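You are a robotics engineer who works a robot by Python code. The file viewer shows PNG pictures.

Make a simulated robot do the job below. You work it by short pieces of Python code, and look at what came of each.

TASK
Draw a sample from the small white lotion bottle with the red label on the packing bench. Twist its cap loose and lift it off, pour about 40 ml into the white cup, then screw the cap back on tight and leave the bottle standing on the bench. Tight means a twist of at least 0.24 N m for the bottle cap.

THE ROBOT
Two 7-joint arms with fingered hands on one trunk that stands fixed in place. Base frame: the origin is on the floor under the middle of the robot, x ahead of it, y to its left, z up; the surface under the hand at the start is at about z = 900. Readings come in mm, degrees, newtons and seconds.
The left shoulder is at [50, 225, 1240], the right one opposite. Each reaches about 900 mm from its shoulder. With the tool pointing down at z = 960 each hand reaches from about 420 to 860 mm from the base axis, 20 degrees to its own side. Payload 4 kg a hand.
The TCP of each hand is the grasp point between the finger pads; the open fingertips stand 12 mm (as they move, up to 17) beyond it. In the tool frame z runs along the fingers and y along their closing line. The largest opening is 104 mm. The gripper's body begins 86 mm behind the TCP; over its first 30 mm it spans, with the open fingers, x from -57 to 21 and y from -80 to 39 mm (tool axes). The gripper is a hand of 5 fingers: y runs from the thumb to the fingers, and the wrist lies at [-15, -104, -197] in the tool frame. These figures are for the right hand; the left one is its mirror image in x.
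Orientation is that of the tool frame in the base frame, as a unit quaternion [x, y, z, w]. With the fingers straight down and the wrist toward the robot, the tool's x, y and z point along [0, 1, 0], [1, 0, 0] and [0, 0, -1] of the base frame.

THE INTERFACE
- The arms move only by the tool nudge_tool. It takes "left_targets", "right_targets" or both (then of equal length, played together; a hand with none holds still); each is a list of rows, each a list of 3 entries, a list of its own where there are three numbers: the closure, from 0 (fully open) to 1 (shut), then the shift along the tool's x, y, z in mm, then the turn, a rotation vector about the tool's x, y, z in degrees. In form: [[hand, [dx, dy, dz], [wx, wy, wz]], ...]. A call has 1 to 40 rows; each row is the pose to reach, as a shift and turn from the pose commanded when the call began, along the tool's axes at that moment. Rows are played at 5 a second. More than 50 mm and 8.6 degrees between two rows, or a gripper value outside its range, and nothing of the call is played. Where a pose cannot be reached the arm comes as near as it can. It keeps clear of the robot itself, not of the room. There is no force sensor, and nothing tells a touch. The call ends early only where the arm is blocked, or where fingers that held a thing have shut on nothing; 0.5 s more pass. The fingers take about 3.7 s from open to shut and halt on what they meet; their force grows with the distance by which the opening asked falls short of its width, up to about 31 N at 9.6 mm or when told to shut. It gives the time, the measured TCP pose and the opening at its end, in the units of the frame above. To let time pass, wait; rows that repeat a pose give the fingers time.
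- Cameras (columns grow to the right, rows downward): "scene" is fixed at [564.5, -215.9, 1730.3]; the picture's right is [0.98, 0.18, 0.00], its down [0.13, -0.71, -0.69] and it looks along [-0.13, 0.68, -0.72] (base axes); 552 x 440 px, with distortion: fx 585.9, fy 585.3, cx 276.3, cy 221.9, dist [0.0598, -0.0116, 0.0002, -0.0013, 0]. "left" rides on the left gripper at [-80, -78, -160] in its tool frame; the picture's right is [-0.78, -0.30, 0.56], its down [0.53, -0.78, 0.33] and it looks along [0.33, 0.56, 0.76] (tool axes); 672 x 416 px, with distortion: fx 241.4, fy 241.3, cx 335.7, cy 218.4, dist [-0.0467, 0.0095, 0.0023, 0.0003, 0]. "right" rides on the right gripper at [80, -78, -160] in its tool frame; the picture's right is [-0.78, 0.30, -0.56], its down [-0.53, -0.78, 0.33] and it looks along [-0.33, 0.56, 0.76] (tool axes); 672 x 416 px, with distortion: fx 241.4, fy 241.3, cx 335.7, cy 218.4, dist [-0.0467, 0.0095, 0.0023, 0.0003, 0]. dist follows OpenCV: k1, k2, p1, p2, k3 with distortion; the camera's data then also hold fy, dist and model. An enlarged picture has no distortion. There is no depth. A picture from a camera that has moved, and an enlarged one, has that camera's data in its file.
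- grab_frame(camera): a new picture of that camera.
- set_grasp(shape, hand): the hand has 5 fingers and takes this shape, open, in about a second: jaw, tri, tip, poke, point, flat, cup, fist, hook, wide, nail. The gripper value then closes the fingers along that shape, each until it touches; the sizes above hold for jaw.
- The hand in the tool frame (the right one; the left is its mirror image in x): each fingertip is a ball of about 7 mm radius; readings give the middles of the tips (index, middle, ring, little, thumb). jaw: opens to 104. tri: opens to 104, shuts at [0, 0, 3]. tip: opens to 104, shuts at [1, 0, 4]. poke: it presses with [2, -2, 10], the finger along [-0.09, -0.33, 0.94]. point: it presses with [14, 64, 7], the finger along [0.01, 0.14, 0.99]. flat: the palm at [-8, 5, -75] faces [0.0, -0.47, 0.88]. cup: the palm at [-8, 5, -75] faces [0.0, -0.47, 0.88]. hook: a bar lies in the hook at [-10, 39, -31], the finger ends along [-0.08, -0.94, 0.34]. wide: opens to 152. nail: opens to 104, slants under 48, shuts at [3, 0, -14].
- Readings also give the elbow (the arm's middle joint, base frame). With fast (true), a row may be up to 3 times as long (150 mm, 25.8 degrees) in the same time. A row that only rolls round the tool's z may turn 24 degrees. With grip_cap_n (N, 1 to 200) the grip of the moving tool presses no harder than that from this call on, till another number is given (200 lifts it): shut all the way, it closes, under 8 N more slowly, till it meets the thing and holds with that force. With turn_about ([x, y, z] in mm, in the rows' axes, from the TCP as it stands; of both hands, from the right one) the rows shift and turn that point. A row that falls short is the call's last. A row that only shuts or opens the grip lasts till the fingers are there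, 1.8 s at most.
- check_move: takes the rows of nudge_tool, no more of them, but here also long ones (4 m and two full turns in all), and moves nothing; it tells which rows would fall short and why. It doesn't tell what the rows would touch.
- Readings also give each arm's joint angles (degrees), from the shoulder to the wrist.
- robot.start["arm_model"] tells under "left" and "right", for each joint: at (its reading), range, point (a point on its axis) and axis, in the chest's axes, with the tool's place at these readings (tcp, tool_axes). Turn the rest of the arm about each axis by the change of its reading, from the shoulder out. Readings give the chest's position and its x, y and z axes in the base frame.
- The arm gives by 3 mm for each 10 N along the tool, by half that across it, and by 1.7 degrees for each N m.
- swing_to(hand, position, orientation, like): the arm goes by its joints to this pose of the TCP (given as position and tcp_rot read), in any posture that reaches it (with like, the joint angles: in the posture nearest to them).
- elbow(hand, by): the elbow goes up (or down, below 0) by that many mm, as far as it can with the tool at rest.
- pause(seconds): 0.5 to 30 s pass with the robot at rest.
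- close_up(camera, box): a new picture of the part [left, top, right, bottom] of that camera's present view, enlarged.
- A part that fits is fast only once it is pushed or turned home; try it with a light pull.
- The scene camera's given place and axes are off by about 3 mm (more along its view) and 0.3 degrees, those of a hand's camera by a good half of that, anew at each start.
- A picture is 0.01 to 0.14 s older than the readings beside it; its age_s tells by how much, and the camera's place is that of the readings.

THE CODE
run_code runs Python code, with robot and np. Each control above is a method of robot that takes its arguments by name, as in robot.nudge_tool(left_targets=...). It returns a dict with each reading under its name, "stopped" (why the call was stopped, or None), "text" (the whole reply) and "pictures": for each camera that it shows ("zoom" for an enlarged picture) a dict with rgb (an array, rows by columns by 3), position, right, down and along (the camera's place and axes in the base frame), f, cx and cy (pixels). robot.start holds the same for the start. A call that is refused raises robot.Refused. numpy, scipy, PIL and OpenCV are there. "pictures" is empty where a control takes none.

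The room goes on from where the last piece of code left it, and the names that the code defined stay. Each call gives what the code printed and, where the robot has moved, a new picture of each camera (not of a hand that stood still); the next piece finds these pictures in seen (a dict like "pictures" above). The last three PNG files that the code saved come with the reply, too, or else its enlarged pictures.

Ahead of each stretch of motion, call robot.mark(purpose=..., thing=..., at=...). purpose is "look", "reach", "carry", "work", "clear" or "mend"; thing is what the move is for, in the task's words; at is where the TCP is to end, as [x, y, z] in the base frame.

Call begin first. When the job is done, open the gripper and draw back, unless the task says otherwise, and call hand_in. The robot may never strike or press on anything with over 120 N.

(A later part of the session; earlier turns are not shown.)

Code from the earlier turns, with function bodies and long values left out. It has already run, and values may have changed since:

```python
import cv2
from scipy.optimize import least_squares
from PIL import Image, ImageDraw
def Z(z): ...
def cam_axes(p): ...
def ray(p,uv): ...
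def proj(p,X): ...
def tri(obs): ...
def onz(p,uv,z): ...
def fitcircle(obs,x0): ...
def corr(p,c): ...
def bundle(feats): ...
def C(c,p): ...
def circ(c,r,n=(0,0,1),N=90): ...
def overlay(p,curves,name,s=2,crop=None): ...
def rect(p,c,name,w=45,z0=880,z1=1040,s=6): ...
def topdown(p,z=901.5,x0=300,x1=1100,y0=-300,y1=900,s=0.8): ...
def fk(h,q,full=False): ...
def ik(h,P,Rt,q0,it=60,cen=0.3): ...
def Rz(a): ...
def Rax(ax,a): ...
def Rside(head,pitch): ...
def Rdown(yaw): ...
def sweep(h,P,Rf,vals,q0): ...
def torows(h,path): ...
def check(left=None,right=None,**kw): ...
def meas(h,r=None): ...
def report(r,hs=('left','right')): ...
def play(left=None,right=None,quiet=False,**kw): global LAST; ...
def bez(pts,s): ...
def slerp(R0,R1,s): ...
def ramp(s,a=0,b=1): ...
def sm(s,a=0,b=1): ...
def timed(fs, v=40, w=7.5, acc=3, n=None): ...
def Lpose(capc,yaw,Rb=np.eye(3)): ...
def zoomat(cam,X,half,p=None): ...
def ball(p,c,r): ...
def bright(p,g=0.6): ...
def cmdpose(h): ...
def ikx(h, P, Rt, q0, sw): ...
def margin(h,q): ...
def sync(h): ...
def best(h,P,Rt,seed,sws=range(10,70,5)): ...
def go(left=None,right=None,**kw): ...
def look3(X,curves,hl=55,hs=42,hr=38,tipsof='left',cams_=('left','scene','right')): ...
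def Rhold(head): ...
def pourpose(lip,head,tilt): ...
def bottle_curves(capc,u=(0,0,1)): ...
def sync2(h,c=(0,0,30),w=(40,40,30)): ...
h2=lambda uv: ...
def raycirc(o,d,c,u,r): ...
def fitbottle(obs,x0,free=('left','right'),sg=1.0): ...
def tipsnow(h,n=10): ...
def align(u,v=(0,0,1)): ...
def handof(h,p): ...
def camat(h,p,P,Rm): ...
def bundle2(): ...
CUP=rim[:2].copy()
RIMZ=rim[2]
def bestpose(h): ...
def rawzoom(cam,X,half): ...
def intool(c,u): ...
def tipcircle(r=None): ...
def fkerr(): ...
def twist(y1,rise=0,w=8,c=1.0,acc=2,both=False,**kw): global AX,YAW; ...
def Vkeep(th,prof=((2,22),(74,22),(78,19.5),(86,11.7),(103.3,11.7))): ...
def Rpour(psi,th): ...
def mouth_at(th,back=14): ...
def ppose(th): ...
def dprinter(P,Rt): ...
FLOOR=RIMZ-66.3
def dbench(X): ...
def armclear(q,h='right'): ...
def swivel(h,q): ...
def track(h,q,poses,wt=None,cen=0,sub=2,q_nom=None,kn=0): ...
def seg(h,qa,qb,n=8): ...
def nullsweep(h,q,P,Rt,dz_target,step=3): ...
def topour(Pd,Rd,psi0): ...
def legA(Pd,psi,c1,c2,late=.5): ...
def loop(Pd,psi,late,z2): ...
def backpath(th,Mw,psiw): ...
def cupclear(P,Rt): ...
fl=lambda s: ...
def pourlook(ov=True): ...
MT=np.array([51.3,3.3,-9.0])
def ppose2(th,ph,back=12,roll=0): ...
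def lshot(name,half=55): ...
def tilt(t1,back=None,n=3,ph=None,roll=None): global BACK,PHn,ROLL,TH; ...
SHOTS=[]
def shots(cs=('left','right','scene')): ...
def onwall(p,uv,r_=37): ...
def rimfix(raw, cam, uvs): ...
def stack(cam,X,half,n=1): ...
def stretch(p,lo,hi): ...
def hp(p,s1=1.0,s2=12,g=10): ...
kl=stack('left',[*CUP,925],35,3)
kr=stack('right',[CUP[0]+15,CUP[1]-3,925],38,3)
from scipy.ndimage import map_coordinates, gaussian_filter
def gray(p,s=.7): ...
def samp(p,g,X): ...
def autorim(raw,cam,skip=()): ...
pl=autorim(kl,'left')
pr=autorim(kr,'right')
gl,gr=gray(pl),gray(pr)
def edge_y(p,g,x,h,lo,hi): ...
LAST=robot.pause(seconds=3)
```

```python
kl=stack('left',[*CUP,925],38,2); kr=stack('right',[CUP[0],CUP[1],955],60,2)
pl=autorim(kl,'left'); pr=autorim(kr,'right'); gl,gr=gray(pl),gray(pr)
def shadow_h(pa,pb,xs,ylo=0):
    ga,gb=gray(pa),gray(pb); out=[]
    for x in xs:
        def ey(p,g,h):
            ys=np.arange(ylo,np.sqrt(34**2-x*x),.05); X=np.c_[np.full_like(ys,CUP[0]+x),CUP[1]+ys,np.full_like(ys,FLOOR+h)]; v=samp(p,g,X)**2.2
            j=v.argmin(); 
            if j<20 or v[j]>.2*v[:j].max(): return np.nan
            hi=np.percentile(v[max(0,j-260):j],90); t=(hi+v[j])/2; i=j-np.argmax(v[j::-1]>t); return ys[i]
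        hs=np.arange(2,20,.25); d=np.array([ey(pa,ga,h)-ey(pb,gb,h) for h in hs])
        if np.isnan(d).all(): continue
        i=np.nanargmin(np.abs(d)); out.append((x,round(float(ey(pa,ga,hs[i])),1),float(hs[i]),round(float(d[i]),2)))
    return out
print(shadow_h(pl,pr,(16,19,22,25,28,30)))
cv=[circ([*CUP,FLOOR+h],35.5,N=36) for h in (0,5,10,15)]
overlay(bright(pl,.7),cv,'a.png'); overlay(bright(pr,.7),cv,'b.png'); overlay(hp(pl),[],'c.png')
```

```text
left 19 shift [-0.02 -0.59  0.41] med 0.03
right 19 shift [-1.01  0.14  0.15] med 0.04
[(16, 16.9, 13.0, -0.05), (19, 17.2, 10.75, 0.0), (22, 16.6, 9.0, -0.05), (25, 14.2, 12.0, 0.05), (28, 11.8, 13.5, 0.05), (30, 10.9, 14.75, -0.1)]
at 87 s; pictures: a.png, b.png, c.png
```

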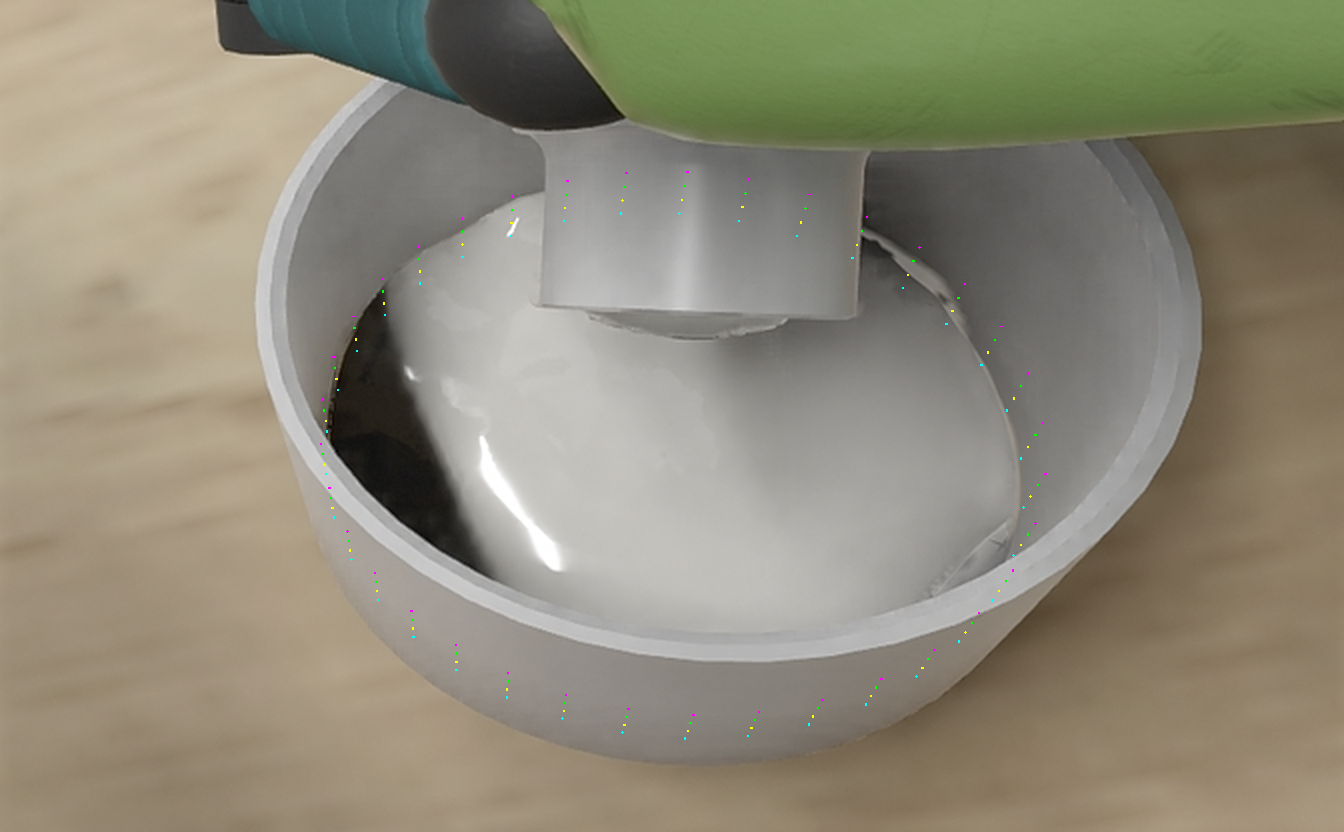

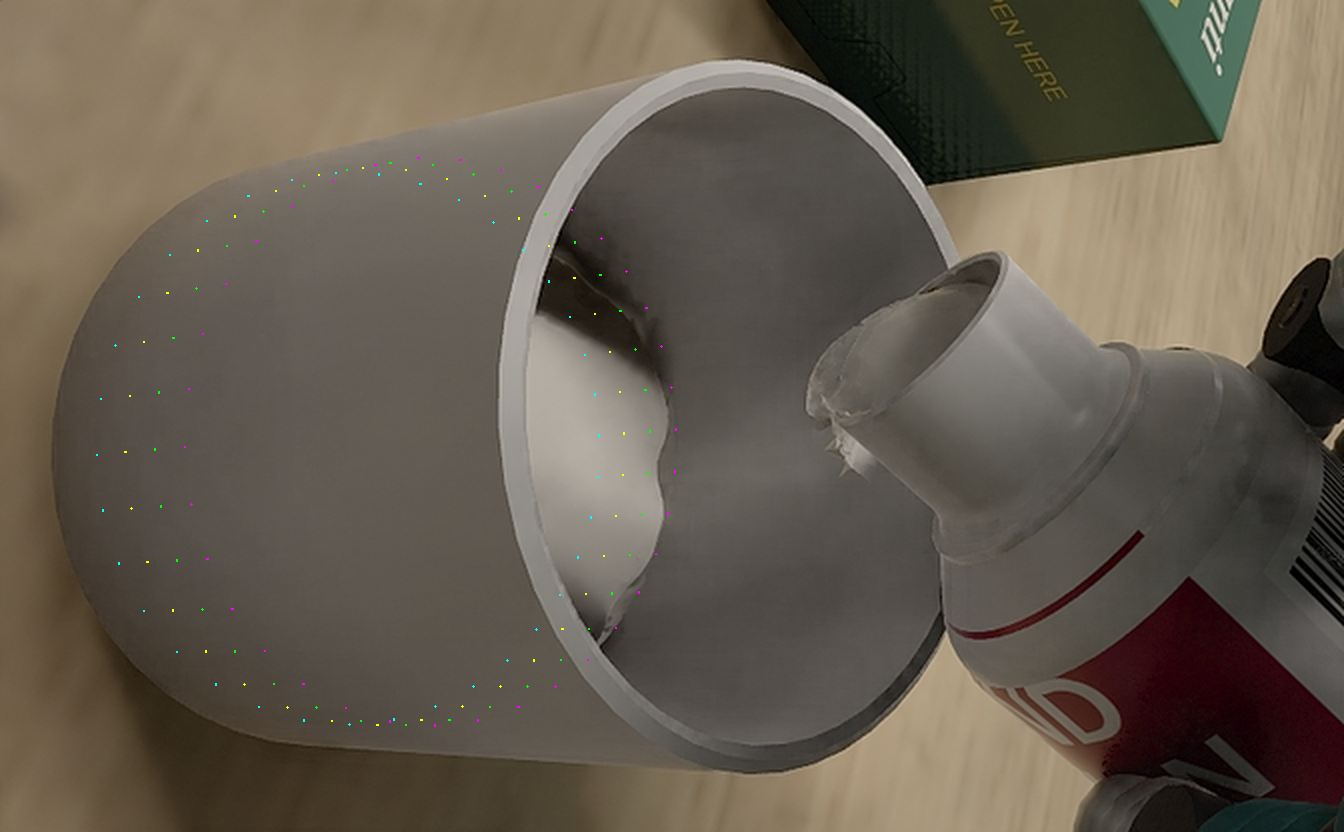

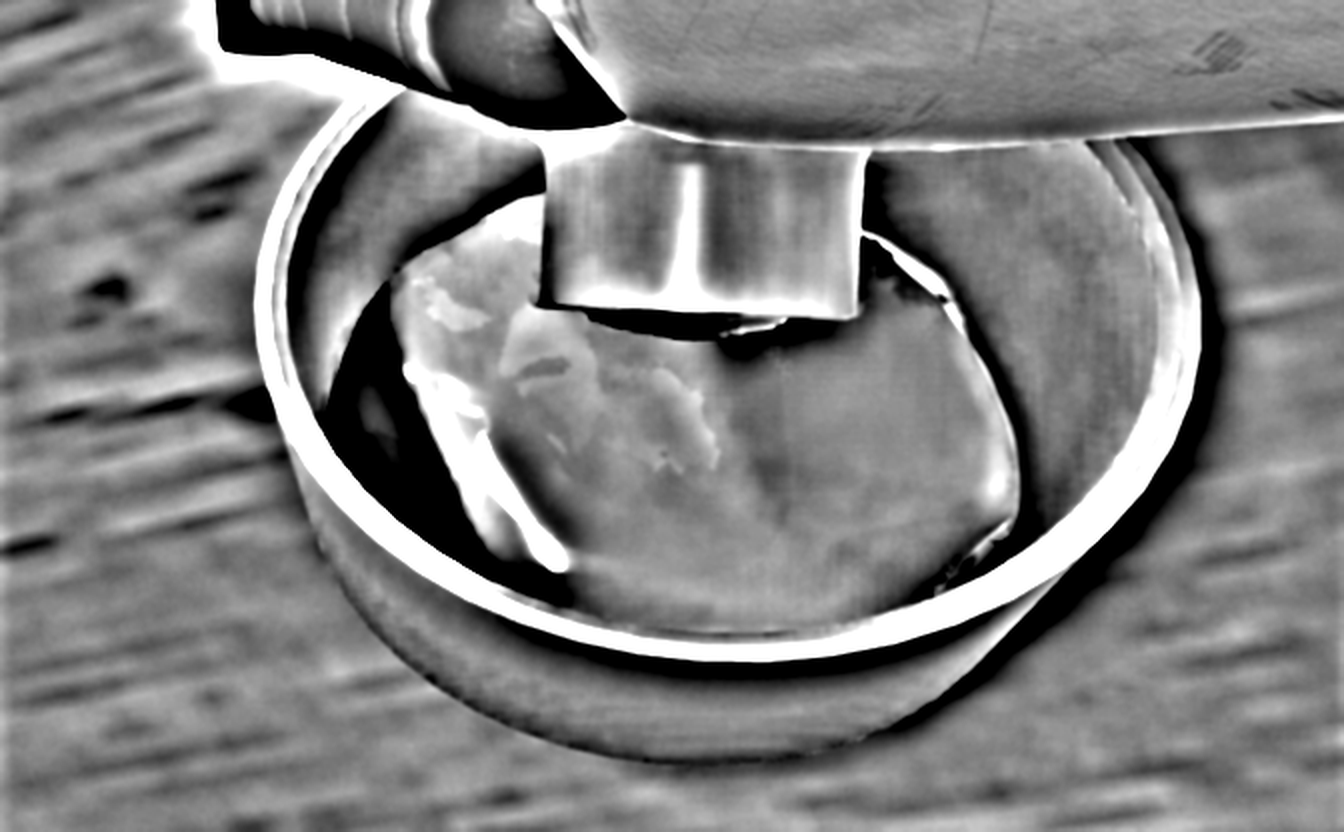

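```python
qn=np.array(LAST['right_joint angles']); qLn=np.array(LAST['left_joint angles'])
def up1(s): return ppose2(110.8+(50-110.8)*s,145-35*sm(s,.1,.8),back=-5+15*sm(s,0,.8),roll=-10*(1-sm(s,.1,.8)))
p1,=timed([up1],w=5,acc=2); a=track('right',qn,p1)
print(len(p1),min(cupclear(*p[:2])[0] for p in p1),min(dprinter(*p[:2]) for p in p1),a[-1].round(),armclear(a[-1])[1])
def up2(Mw,psiw):
    P1,R1,_=up1(1); M1=P1+R1@MT; Mw=np.array(Mw,float)
    def f(s):
        Rt=Rpour(35+(psiw-35)*s,50*(1-ramp(s,0,.9))); M=bez([M1,M1+[0,0,70],Mw],s); return M-Rt@MT,Rt,1.0
    return f
for Mw in ([445,190,1130],[445,190,1160],[470,230,1130],[470,200,1130]):
    for psi in (25,35):
        p2,=timed([up2(Mw,psi)],w=6,v=28); b=track('right',a[-1],p2)
        print(Mw,psi,int(min(armclear(q)[0].min() for q in b)),b[-1].round(),armclear(b[-1])[1],min(cupclear(*p[:2])[0] for p in p2),min(dprinter(*p[:2]) for p in p2))
```

```text
18 7.0 41 [ 60.   2. -70.  90.  41. -61.  65.] [ 358. -219. 1073.]
[445, 190, 1130] 25 50 [ 31.  13. -52. 112.  33. -34.  82.] [ 237. -287.  950.] 8.4 45
[445, 190, 1130] 35 81 [ 39.  16. -56. 106.  60. -29.  65.] [ 271. -308.  981.] 8.4 45
[445, 190, 1160] 25 57 [ 33.  12. -50. 114.  33. -38.  84.] [ 250. -280.  957.] 8.4 45
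[445, 190, 1160] 35 86 [ 40.  15. -53. 108.  58. -33.  69.] [ 280. -301.  987.] 8.4 45
[470, 230, 1130] 25 58 [ 34.   6. -53. 103.  33. -32.  81.] [ 257. -248.  958.] 8.4 45
[470, 230, 1130] 35 89 [ 42.  10. -57.  97.  61. -28.  62.] [ 291. -268.  989.] 8.4 45
[470, 200, 1130] 25 59 [ 34.  11. -52. 107.  37. -32.  80.] [ 253. -277.  959.] 8.4 45
[470, 200, 1130] 35 90 [ 42.  14. -56. 101.  65. -28.  60.] [ 286. -296.  990.] 8.5 45
at 87 s; pictures: none, as the robot has not moved
```

```python
robot.mark(purpose='work',thing='lotion bottle over the white cup',at=p1[-1][0].tolist())
r=go(right=p1); TH,PHn,ROLL,BACK=50,110,0,10
o=shots()
```

```text
t 91.4 stopped None
right pos [501.1 233.9 995.1] err [-0.31 -0.98  1.3 ] rot err [0.13 0.04 0.22] gap 33.9
   tips [[4.8, 26.0, 3.8], [-11.4, 23.7, 4.2], [-26.9, 22.0, -0.7], [-42.7, 20.3, -12.1], [2.5, -28.0, 3.0]] 
   q [68.9, 4.6, -79.8, 89.5, 45.6, -54.9, 72.9] elbow [378.9, -236.8, 1115.6]
at 91 s; pictures: scene, right, a.png, b.png, c.png
```

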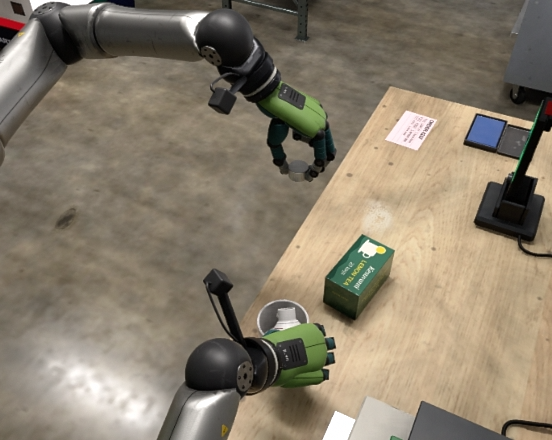

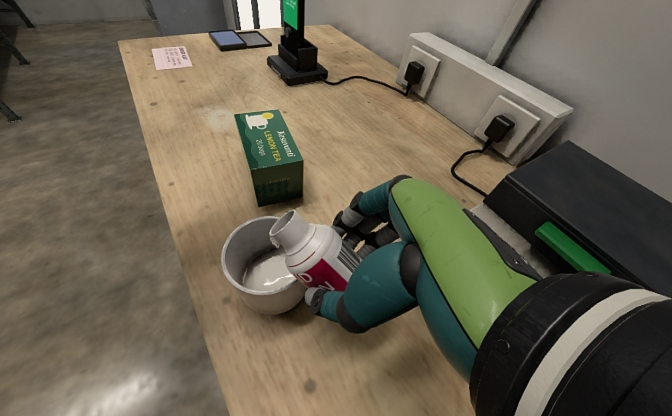

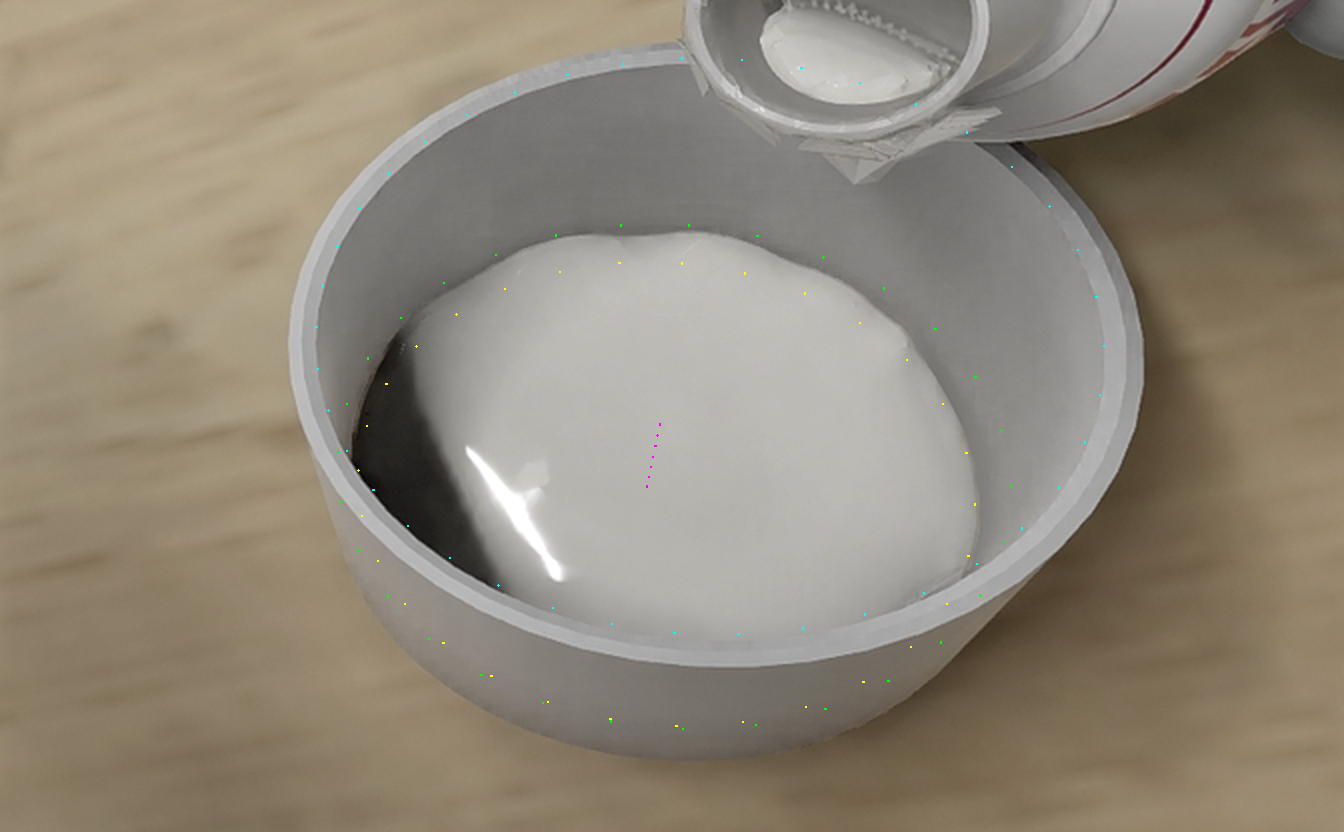

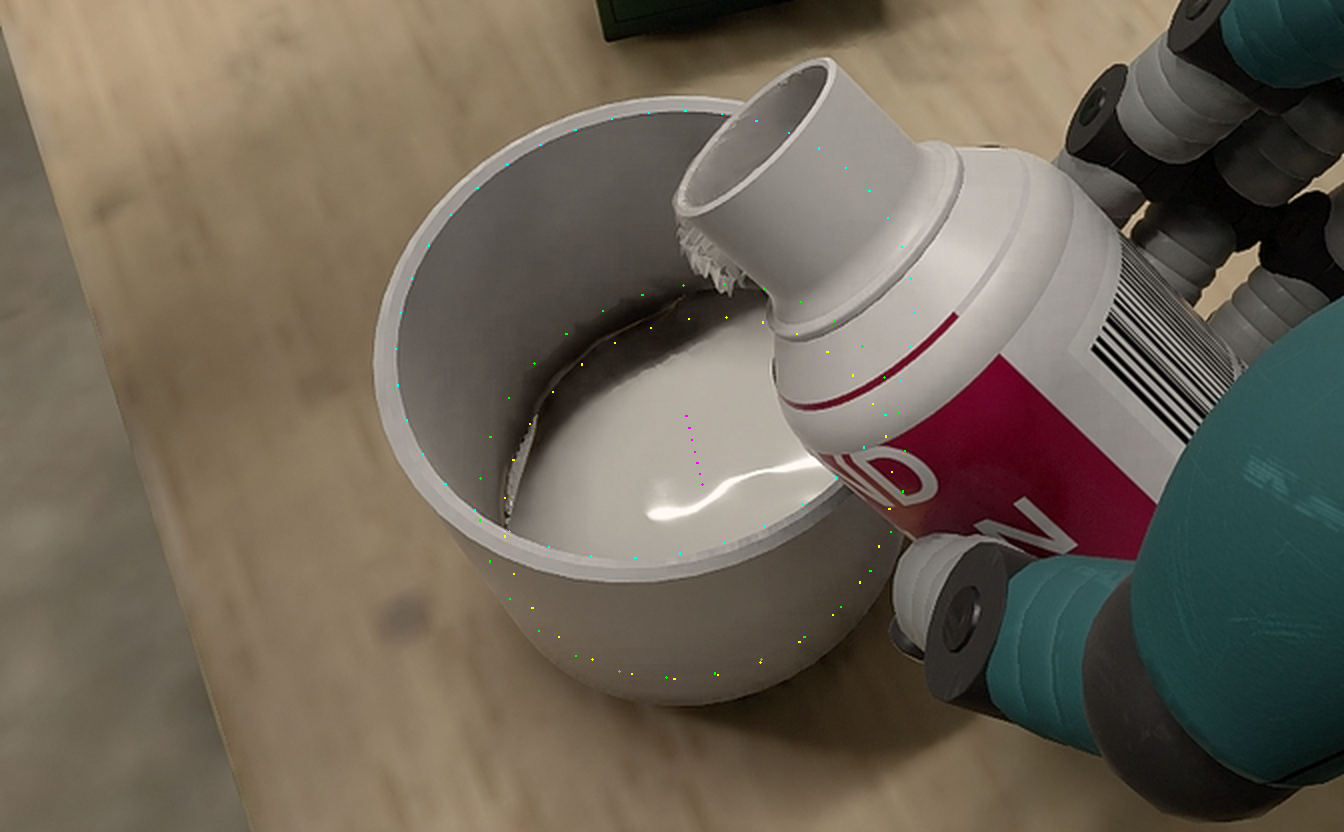

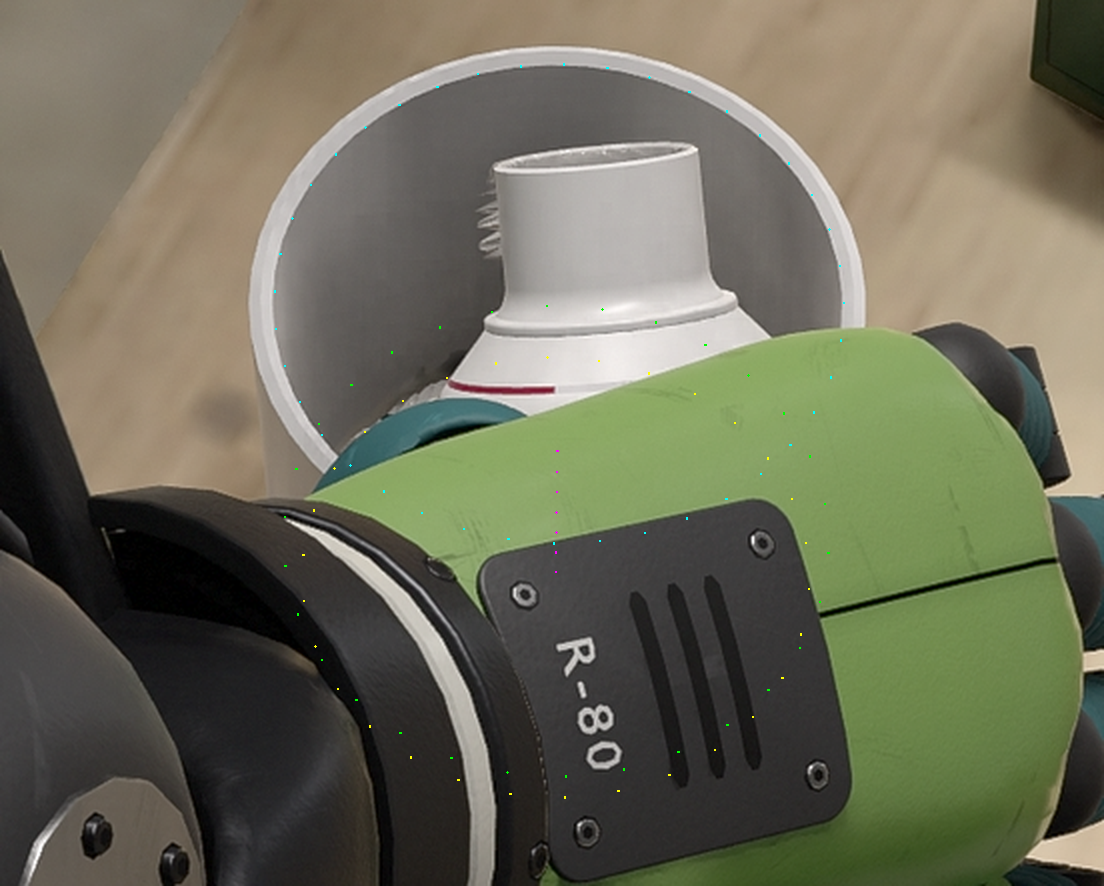

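```python
kl=stack('left',[*CUP,935],42,2); kr=stack('right',[CUP[0],CUP[1],950],48,2)
pl=autorim(kl,'left'); pr=autorim(kr,'right')
print(shadow_h(pl,pr,(-4,0,4,8,12,16,20,24)))
def orth(p,h,s=6):
    xs=np.arange(-40,40,1/s); XX,YY=np.meshgrid(xs,-xs); X=np.stack([XX+CUP[0],YY+CUP[1],np.full_like(XX,FLOOR+h)],-1)
    uv=proj(p,X.reshape(-1,3)).reshape(*XX.shape,2).astype(np.float32); return cv2.remap(bright(p,.7)['rgb'],uv[...,0],uv[...,1],cv2.INTER_LINEAR).mean(2)
ims=[np.stack([orth(pl,h),orth(pr,h),orth(pr,h)],-1) for h in (4,7,9,11,13,15)]
Image.fromarray(np.vstack([np.hstack(ims[:3]),np.hstack(ims[3:])]).astype(np.uint8)).save('c.png')
cv=[circ([*CUP,FLOOR+h],35.2,N=36) for h in (0,5,10,15)]
overlay(bright(pl,.7),cv,'a.png'); overlay(bright(pr,.55),cv,'b.png')
```

```text
left 27 shift [ 0.2  -0.6   0.18] med 0.05
right 22 shift [-0.25 -0.17  0.27] med 0.03
[(-4, 19.5, 15.0, 0.0), (0, 19.1, 15.5, 0.0), (4, 18.8, 14.25, -0.1), (8, 18.1, 13.75, -0.05), (12, 19.1, 10.25, 0.05), (16, 18.2, 10.75, 0.0), (20, 17.1, 10.75, 0.0), (24, 15.2, 11.75, 0.0)]
at 92 s; pictures: c.png, a.png, b.png
```

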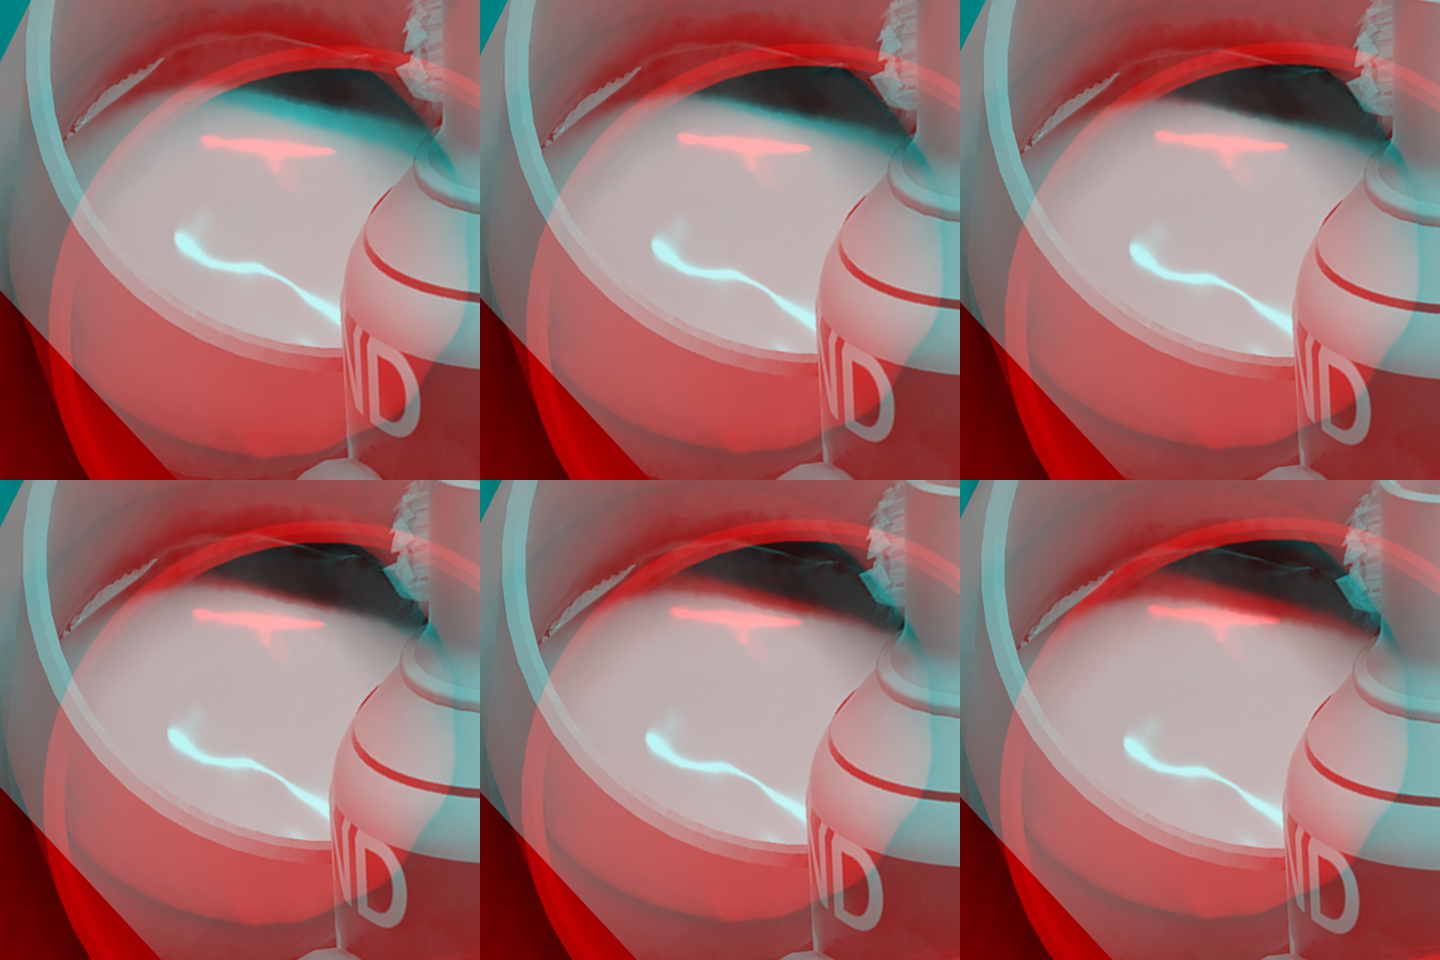

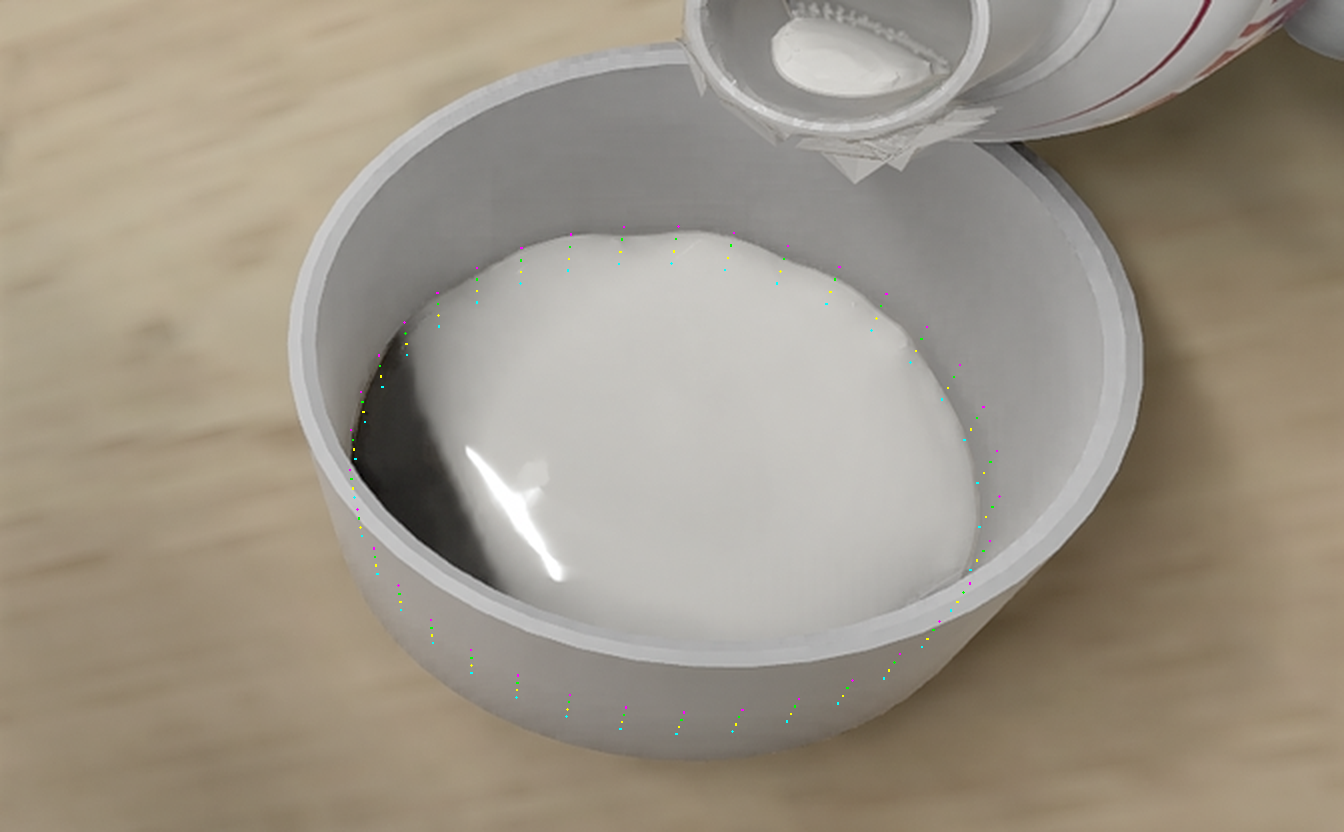

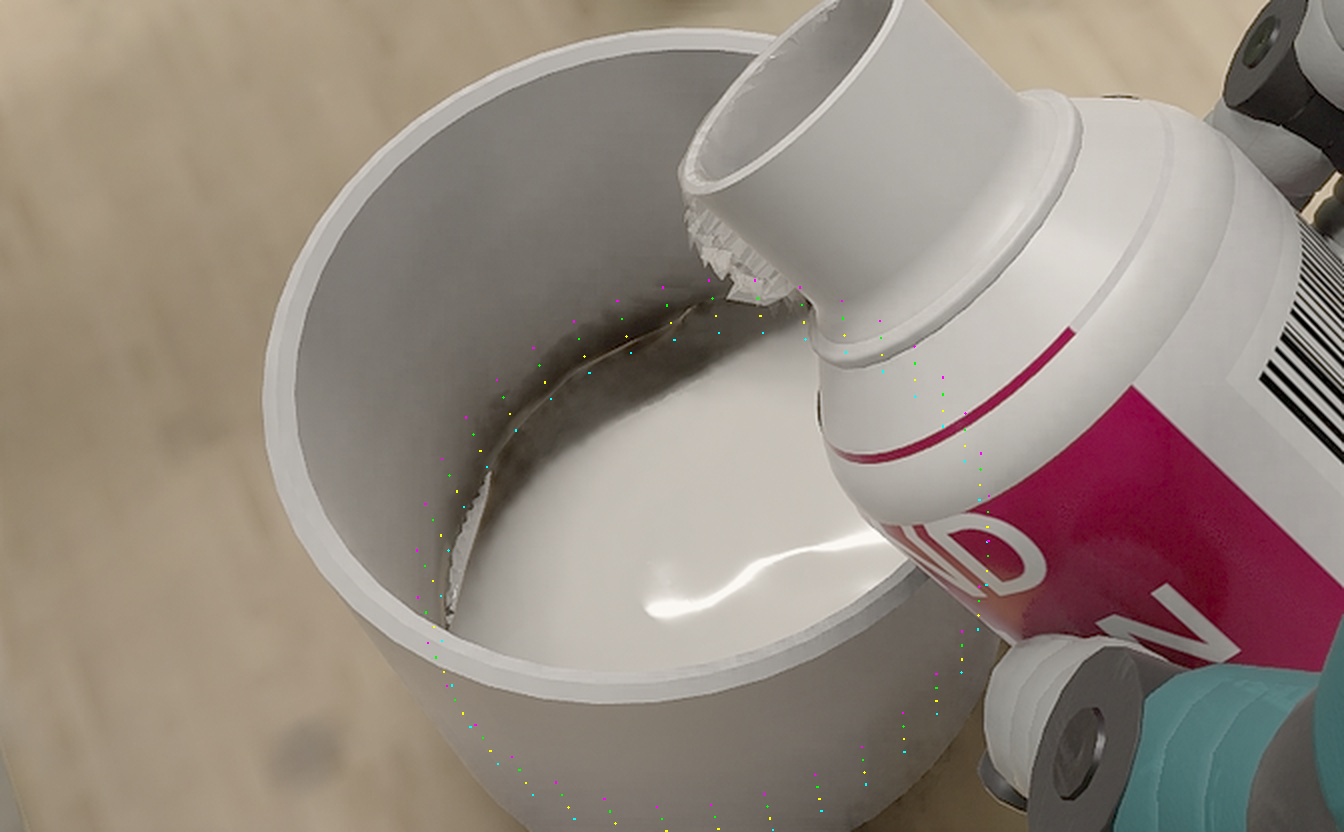

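```python
BEFORE=(pl,pr)
def up1(s,t0=111.5,b0=-10): return ppose2(t0+(50-t0)*s,145-35*sm(s,.1,.8),back=b0+(10-b0)*sm(s,0,.8),roll=-10*(1-sm(s,.1,.8)))
p1,=timed([lambda s:up1(1-s)],w=5,acc=3); a=track('right',LAST['right_joint angles'],p1)
print(len(p1),min(cupclear(*p[:2])[0] for p in p1),int(min(armclear(q)[0].min() for q in a)))
robot.mark(purpose='work',thing='lotion bottle over the white cup',at=p1[-1][0].tolist())
r=go(right=p1); TH,PHn,ROLL,BACK=111.5,145,-10,-10
o=shots(('left','right'))
```

```text
19 6.7 220
t 96.2 stopped None
right pos [ 509.4  270.2 1014.8] err [ 0.93 -0.78  1.61] rot err [ 0.01 -0.    0.23] gap 33.9
   tips [[4.8, 26.0, 3.8], [-11.4, 23.7, 4.2], [-26.9, 22.0, -0.7], [-42.7, 20.3, -12.1], [2.5, -28.0, 3.0]] 
   q [80.1, -12.7, -91.8, 82.9, 29.0, -69.9, 33.6] elbow [381.7, -128.1, 1182.6]
at 96 s; pictures: scene, right, a.png, b.png
```

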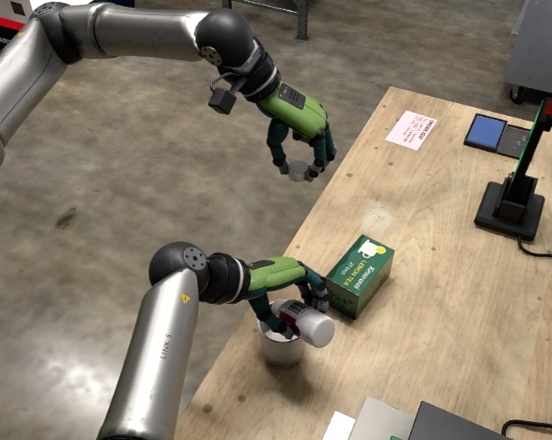

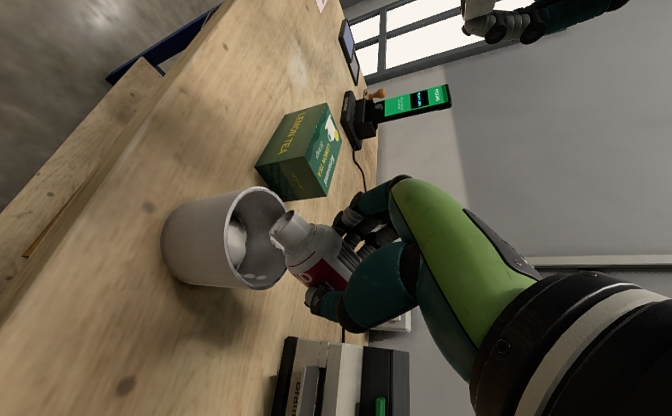

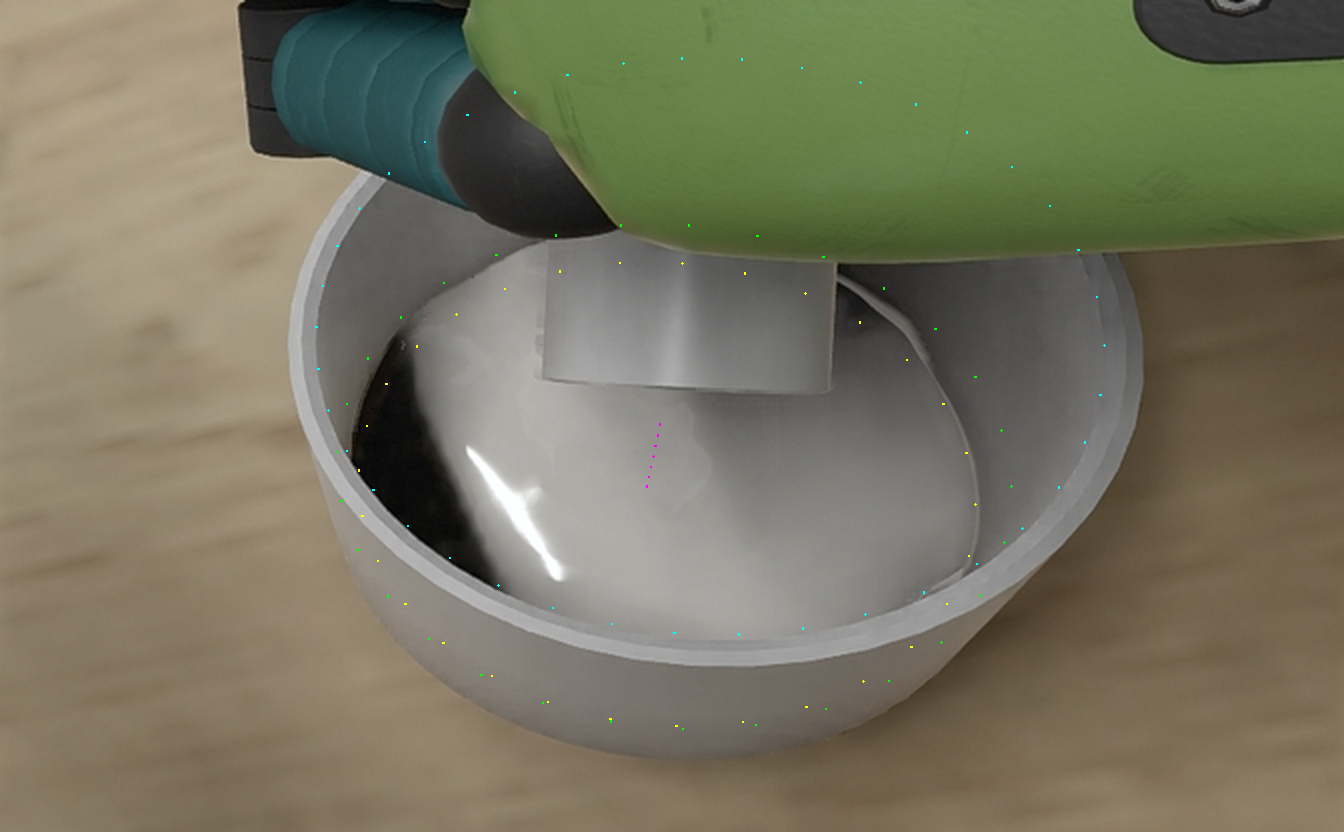

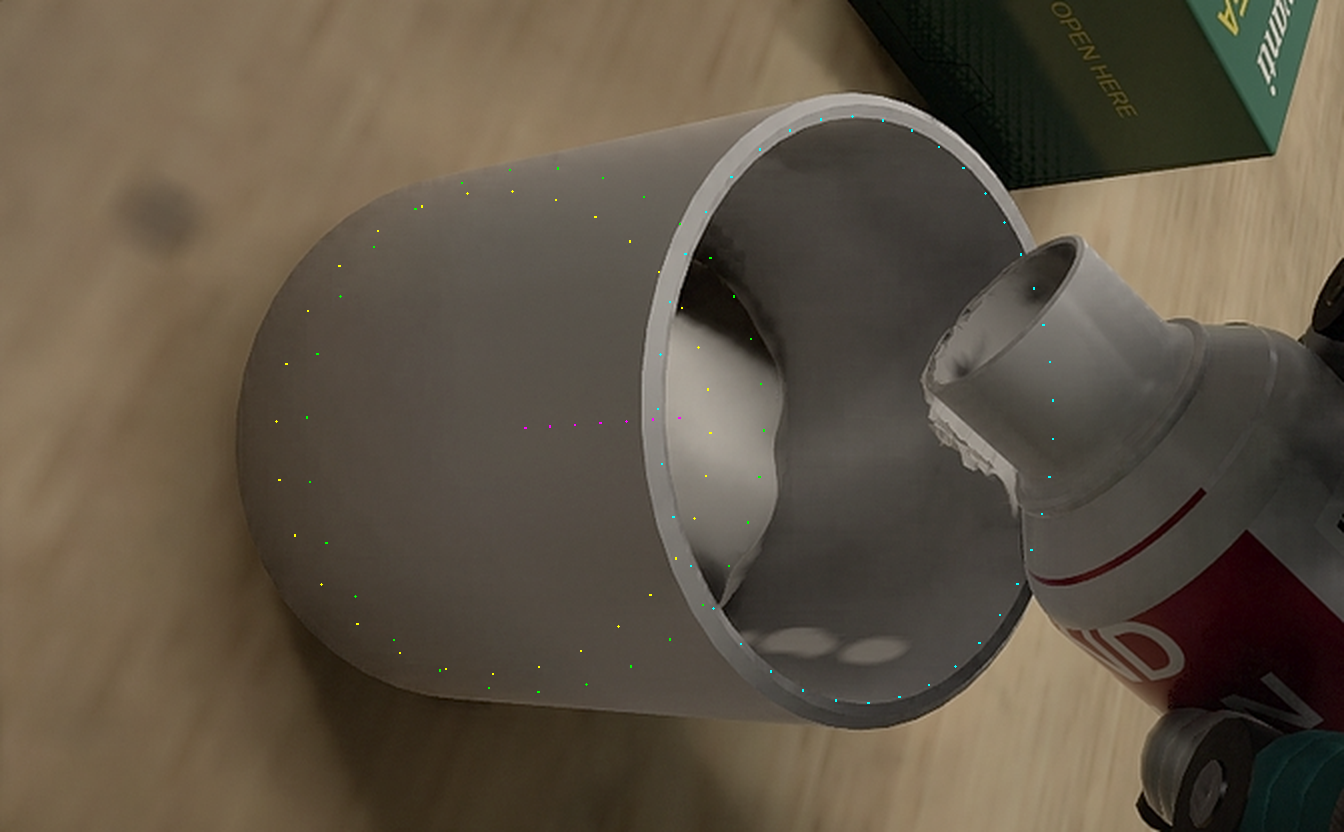

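```python
LAST=robot.pause(seconds=1.5); print(LAST['t']); o=shots(('left','right'))
```

```text
98.3
at 98 s; pictures: scene, a.png, b.png
```

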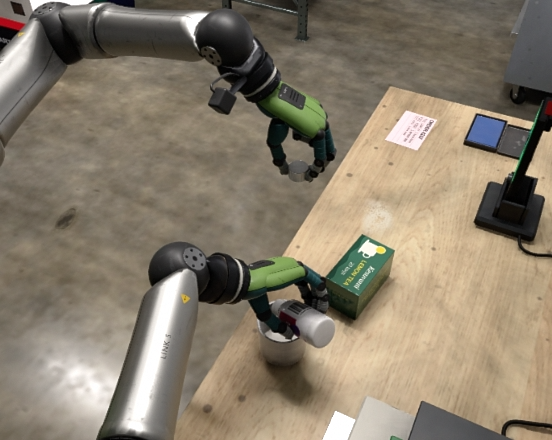

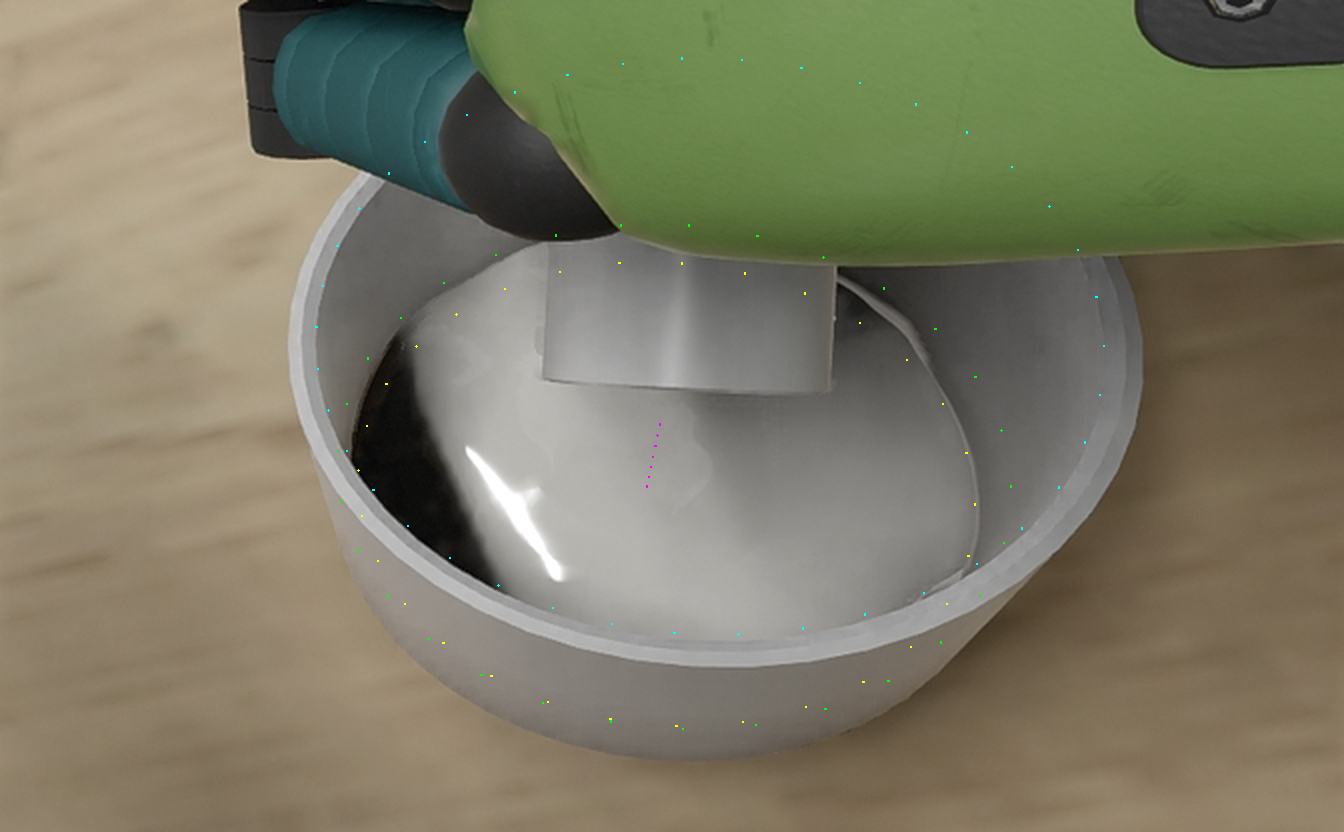

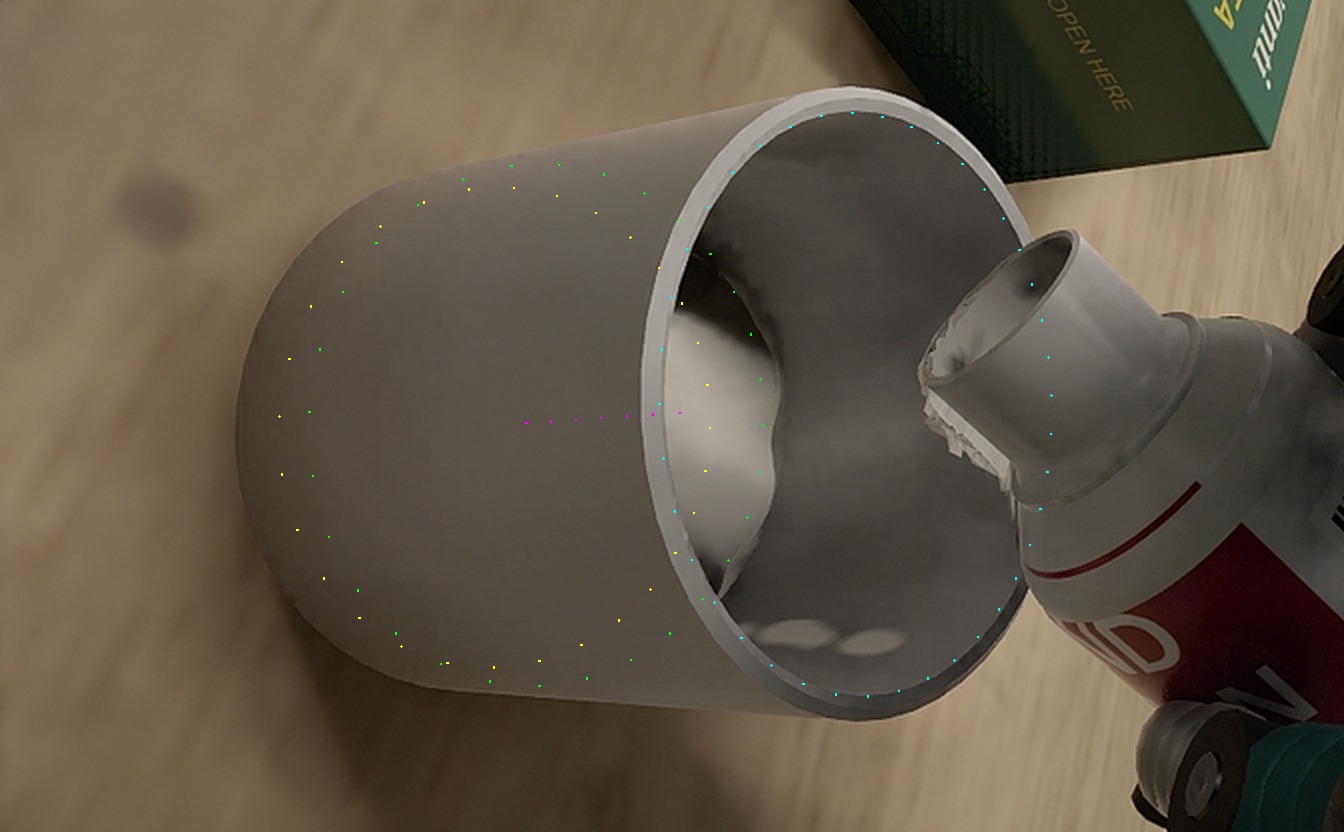

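```python
uT=np.array([0.98,0.10,-0.18]);uT/=np.linalg.norm(uT)
def lipfeat(raw):
    P,Rt=handof('right',raw); p=C('right',raw); g=gray(p); u=Rt@uT; M=P+Rt@MT
    dn=np.array([0,0,-1.]); dn-=u*(dn@u); dn/=np.linalg.norm(dn); sd=np.cross(u,dn)
    f=lambda us,ds,ss:float(np.nanmean(samp(p,g,np.array([M+u*a+dn*b+sd*c for a in us for b in ds for c in ss]))))
    tongue=f((2,2.5,3),(9,10,11),(-4,-2,0,2,4)); bg=f((12,13,14),(9,10,11),(-4,-2,0,2,4)); return round(tongue/bg,2)
print([(t,lipfeat(s['right'])) for t,s in SHOTS])
def poolfeat(raw):
    p=C('left',raw); xs=np.arange(-22,22,.4); XX,YY=np.meshgrid(xs,np.arange(6,20,.4)); v=samp(p,gray(p),np.stack([XX+CUP[0],YY+CUP[1],np.full_like(XX,FLOOR+11)],-1))
    return v>np.median(v)*1.3
ms=[poolfeat(s['left']) for t,s in SHOTS]; print([(int(m.sum()),round(float((m^ms[-1]).sum()/ms[-1].sum()),2)) for m in ms])
```

```text
[(72.9, 1.66), (74.0, 1.65), (79.1, 1.45), (85.6, 1.48), (91.4, 0.91), (96.2, 0.91), (98.3, 0.91)]
[(139, 1.46), (110, 1.37), (106, 1.21), (204, 0.89), (281, 0.07), (303, 0.03), (301, 0.0)]
at 98 s; pictures: none, as the robot has not moved
```

```python
m0=ms[-1]; log=[]; flow=False
def probe():
    a=rawzoom('right',[*CUP,935],66); b=rawzoom('left',[*CUP,935],42)
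    f1=lipfeat(a); f2=float((poolfeat(b)^m0).sum()/m0.sum()); log.append((LAST['t'],TH,f1,round(f2,2),a,b)); return f1>1.25 or f2>.35
while TH<121 and not flow:
    tilt(TH+1.5,n=4); flow=probe()
if not flow:
    for i in range(3):
        LAST=robot.pause(seconds=0.7)
        if probe(): flow=True; break
if flow:
    LAST=robot.pause(seconds=0.6); probe()
    if log[-1][3]<.35: LAST=robot.pause(seconds=0.6); probe()
    if log[-1][3]>=.35:
        t0=TH; p1,=timed([lambda s:up1(s,t0,-10)],w=5,acc=2)
        robot.mark(purpose='work',thing='lotion bottle over the white cup',at=p1[-1][0].tolist())
        r=play(right=p1); TH,PHn,ROLL,BACK=50,110,0,10
print([l[:4] for l in log])
o=shots(('left','right'))
Image.fromarray(np.vstack([np.hstack([np.array(l[4]['rgb'])[:,200:],np.array(l[5]['rgb'])[:,100:600]]) for l in log[-3:]]).astype(np.uint8)).save('c.png')
```

```text
t 99.2
t 100.1
[(99.2, 113.0, 0.85, 0.05), (100.1, 114.5, 0.83, 0.37), (100.7, 114.5, 0.85, 0.33), (101.3, 114.5, 0.85, 0.32)]
at 101 s; pictures: scene, a.png, b.png, c.png
```

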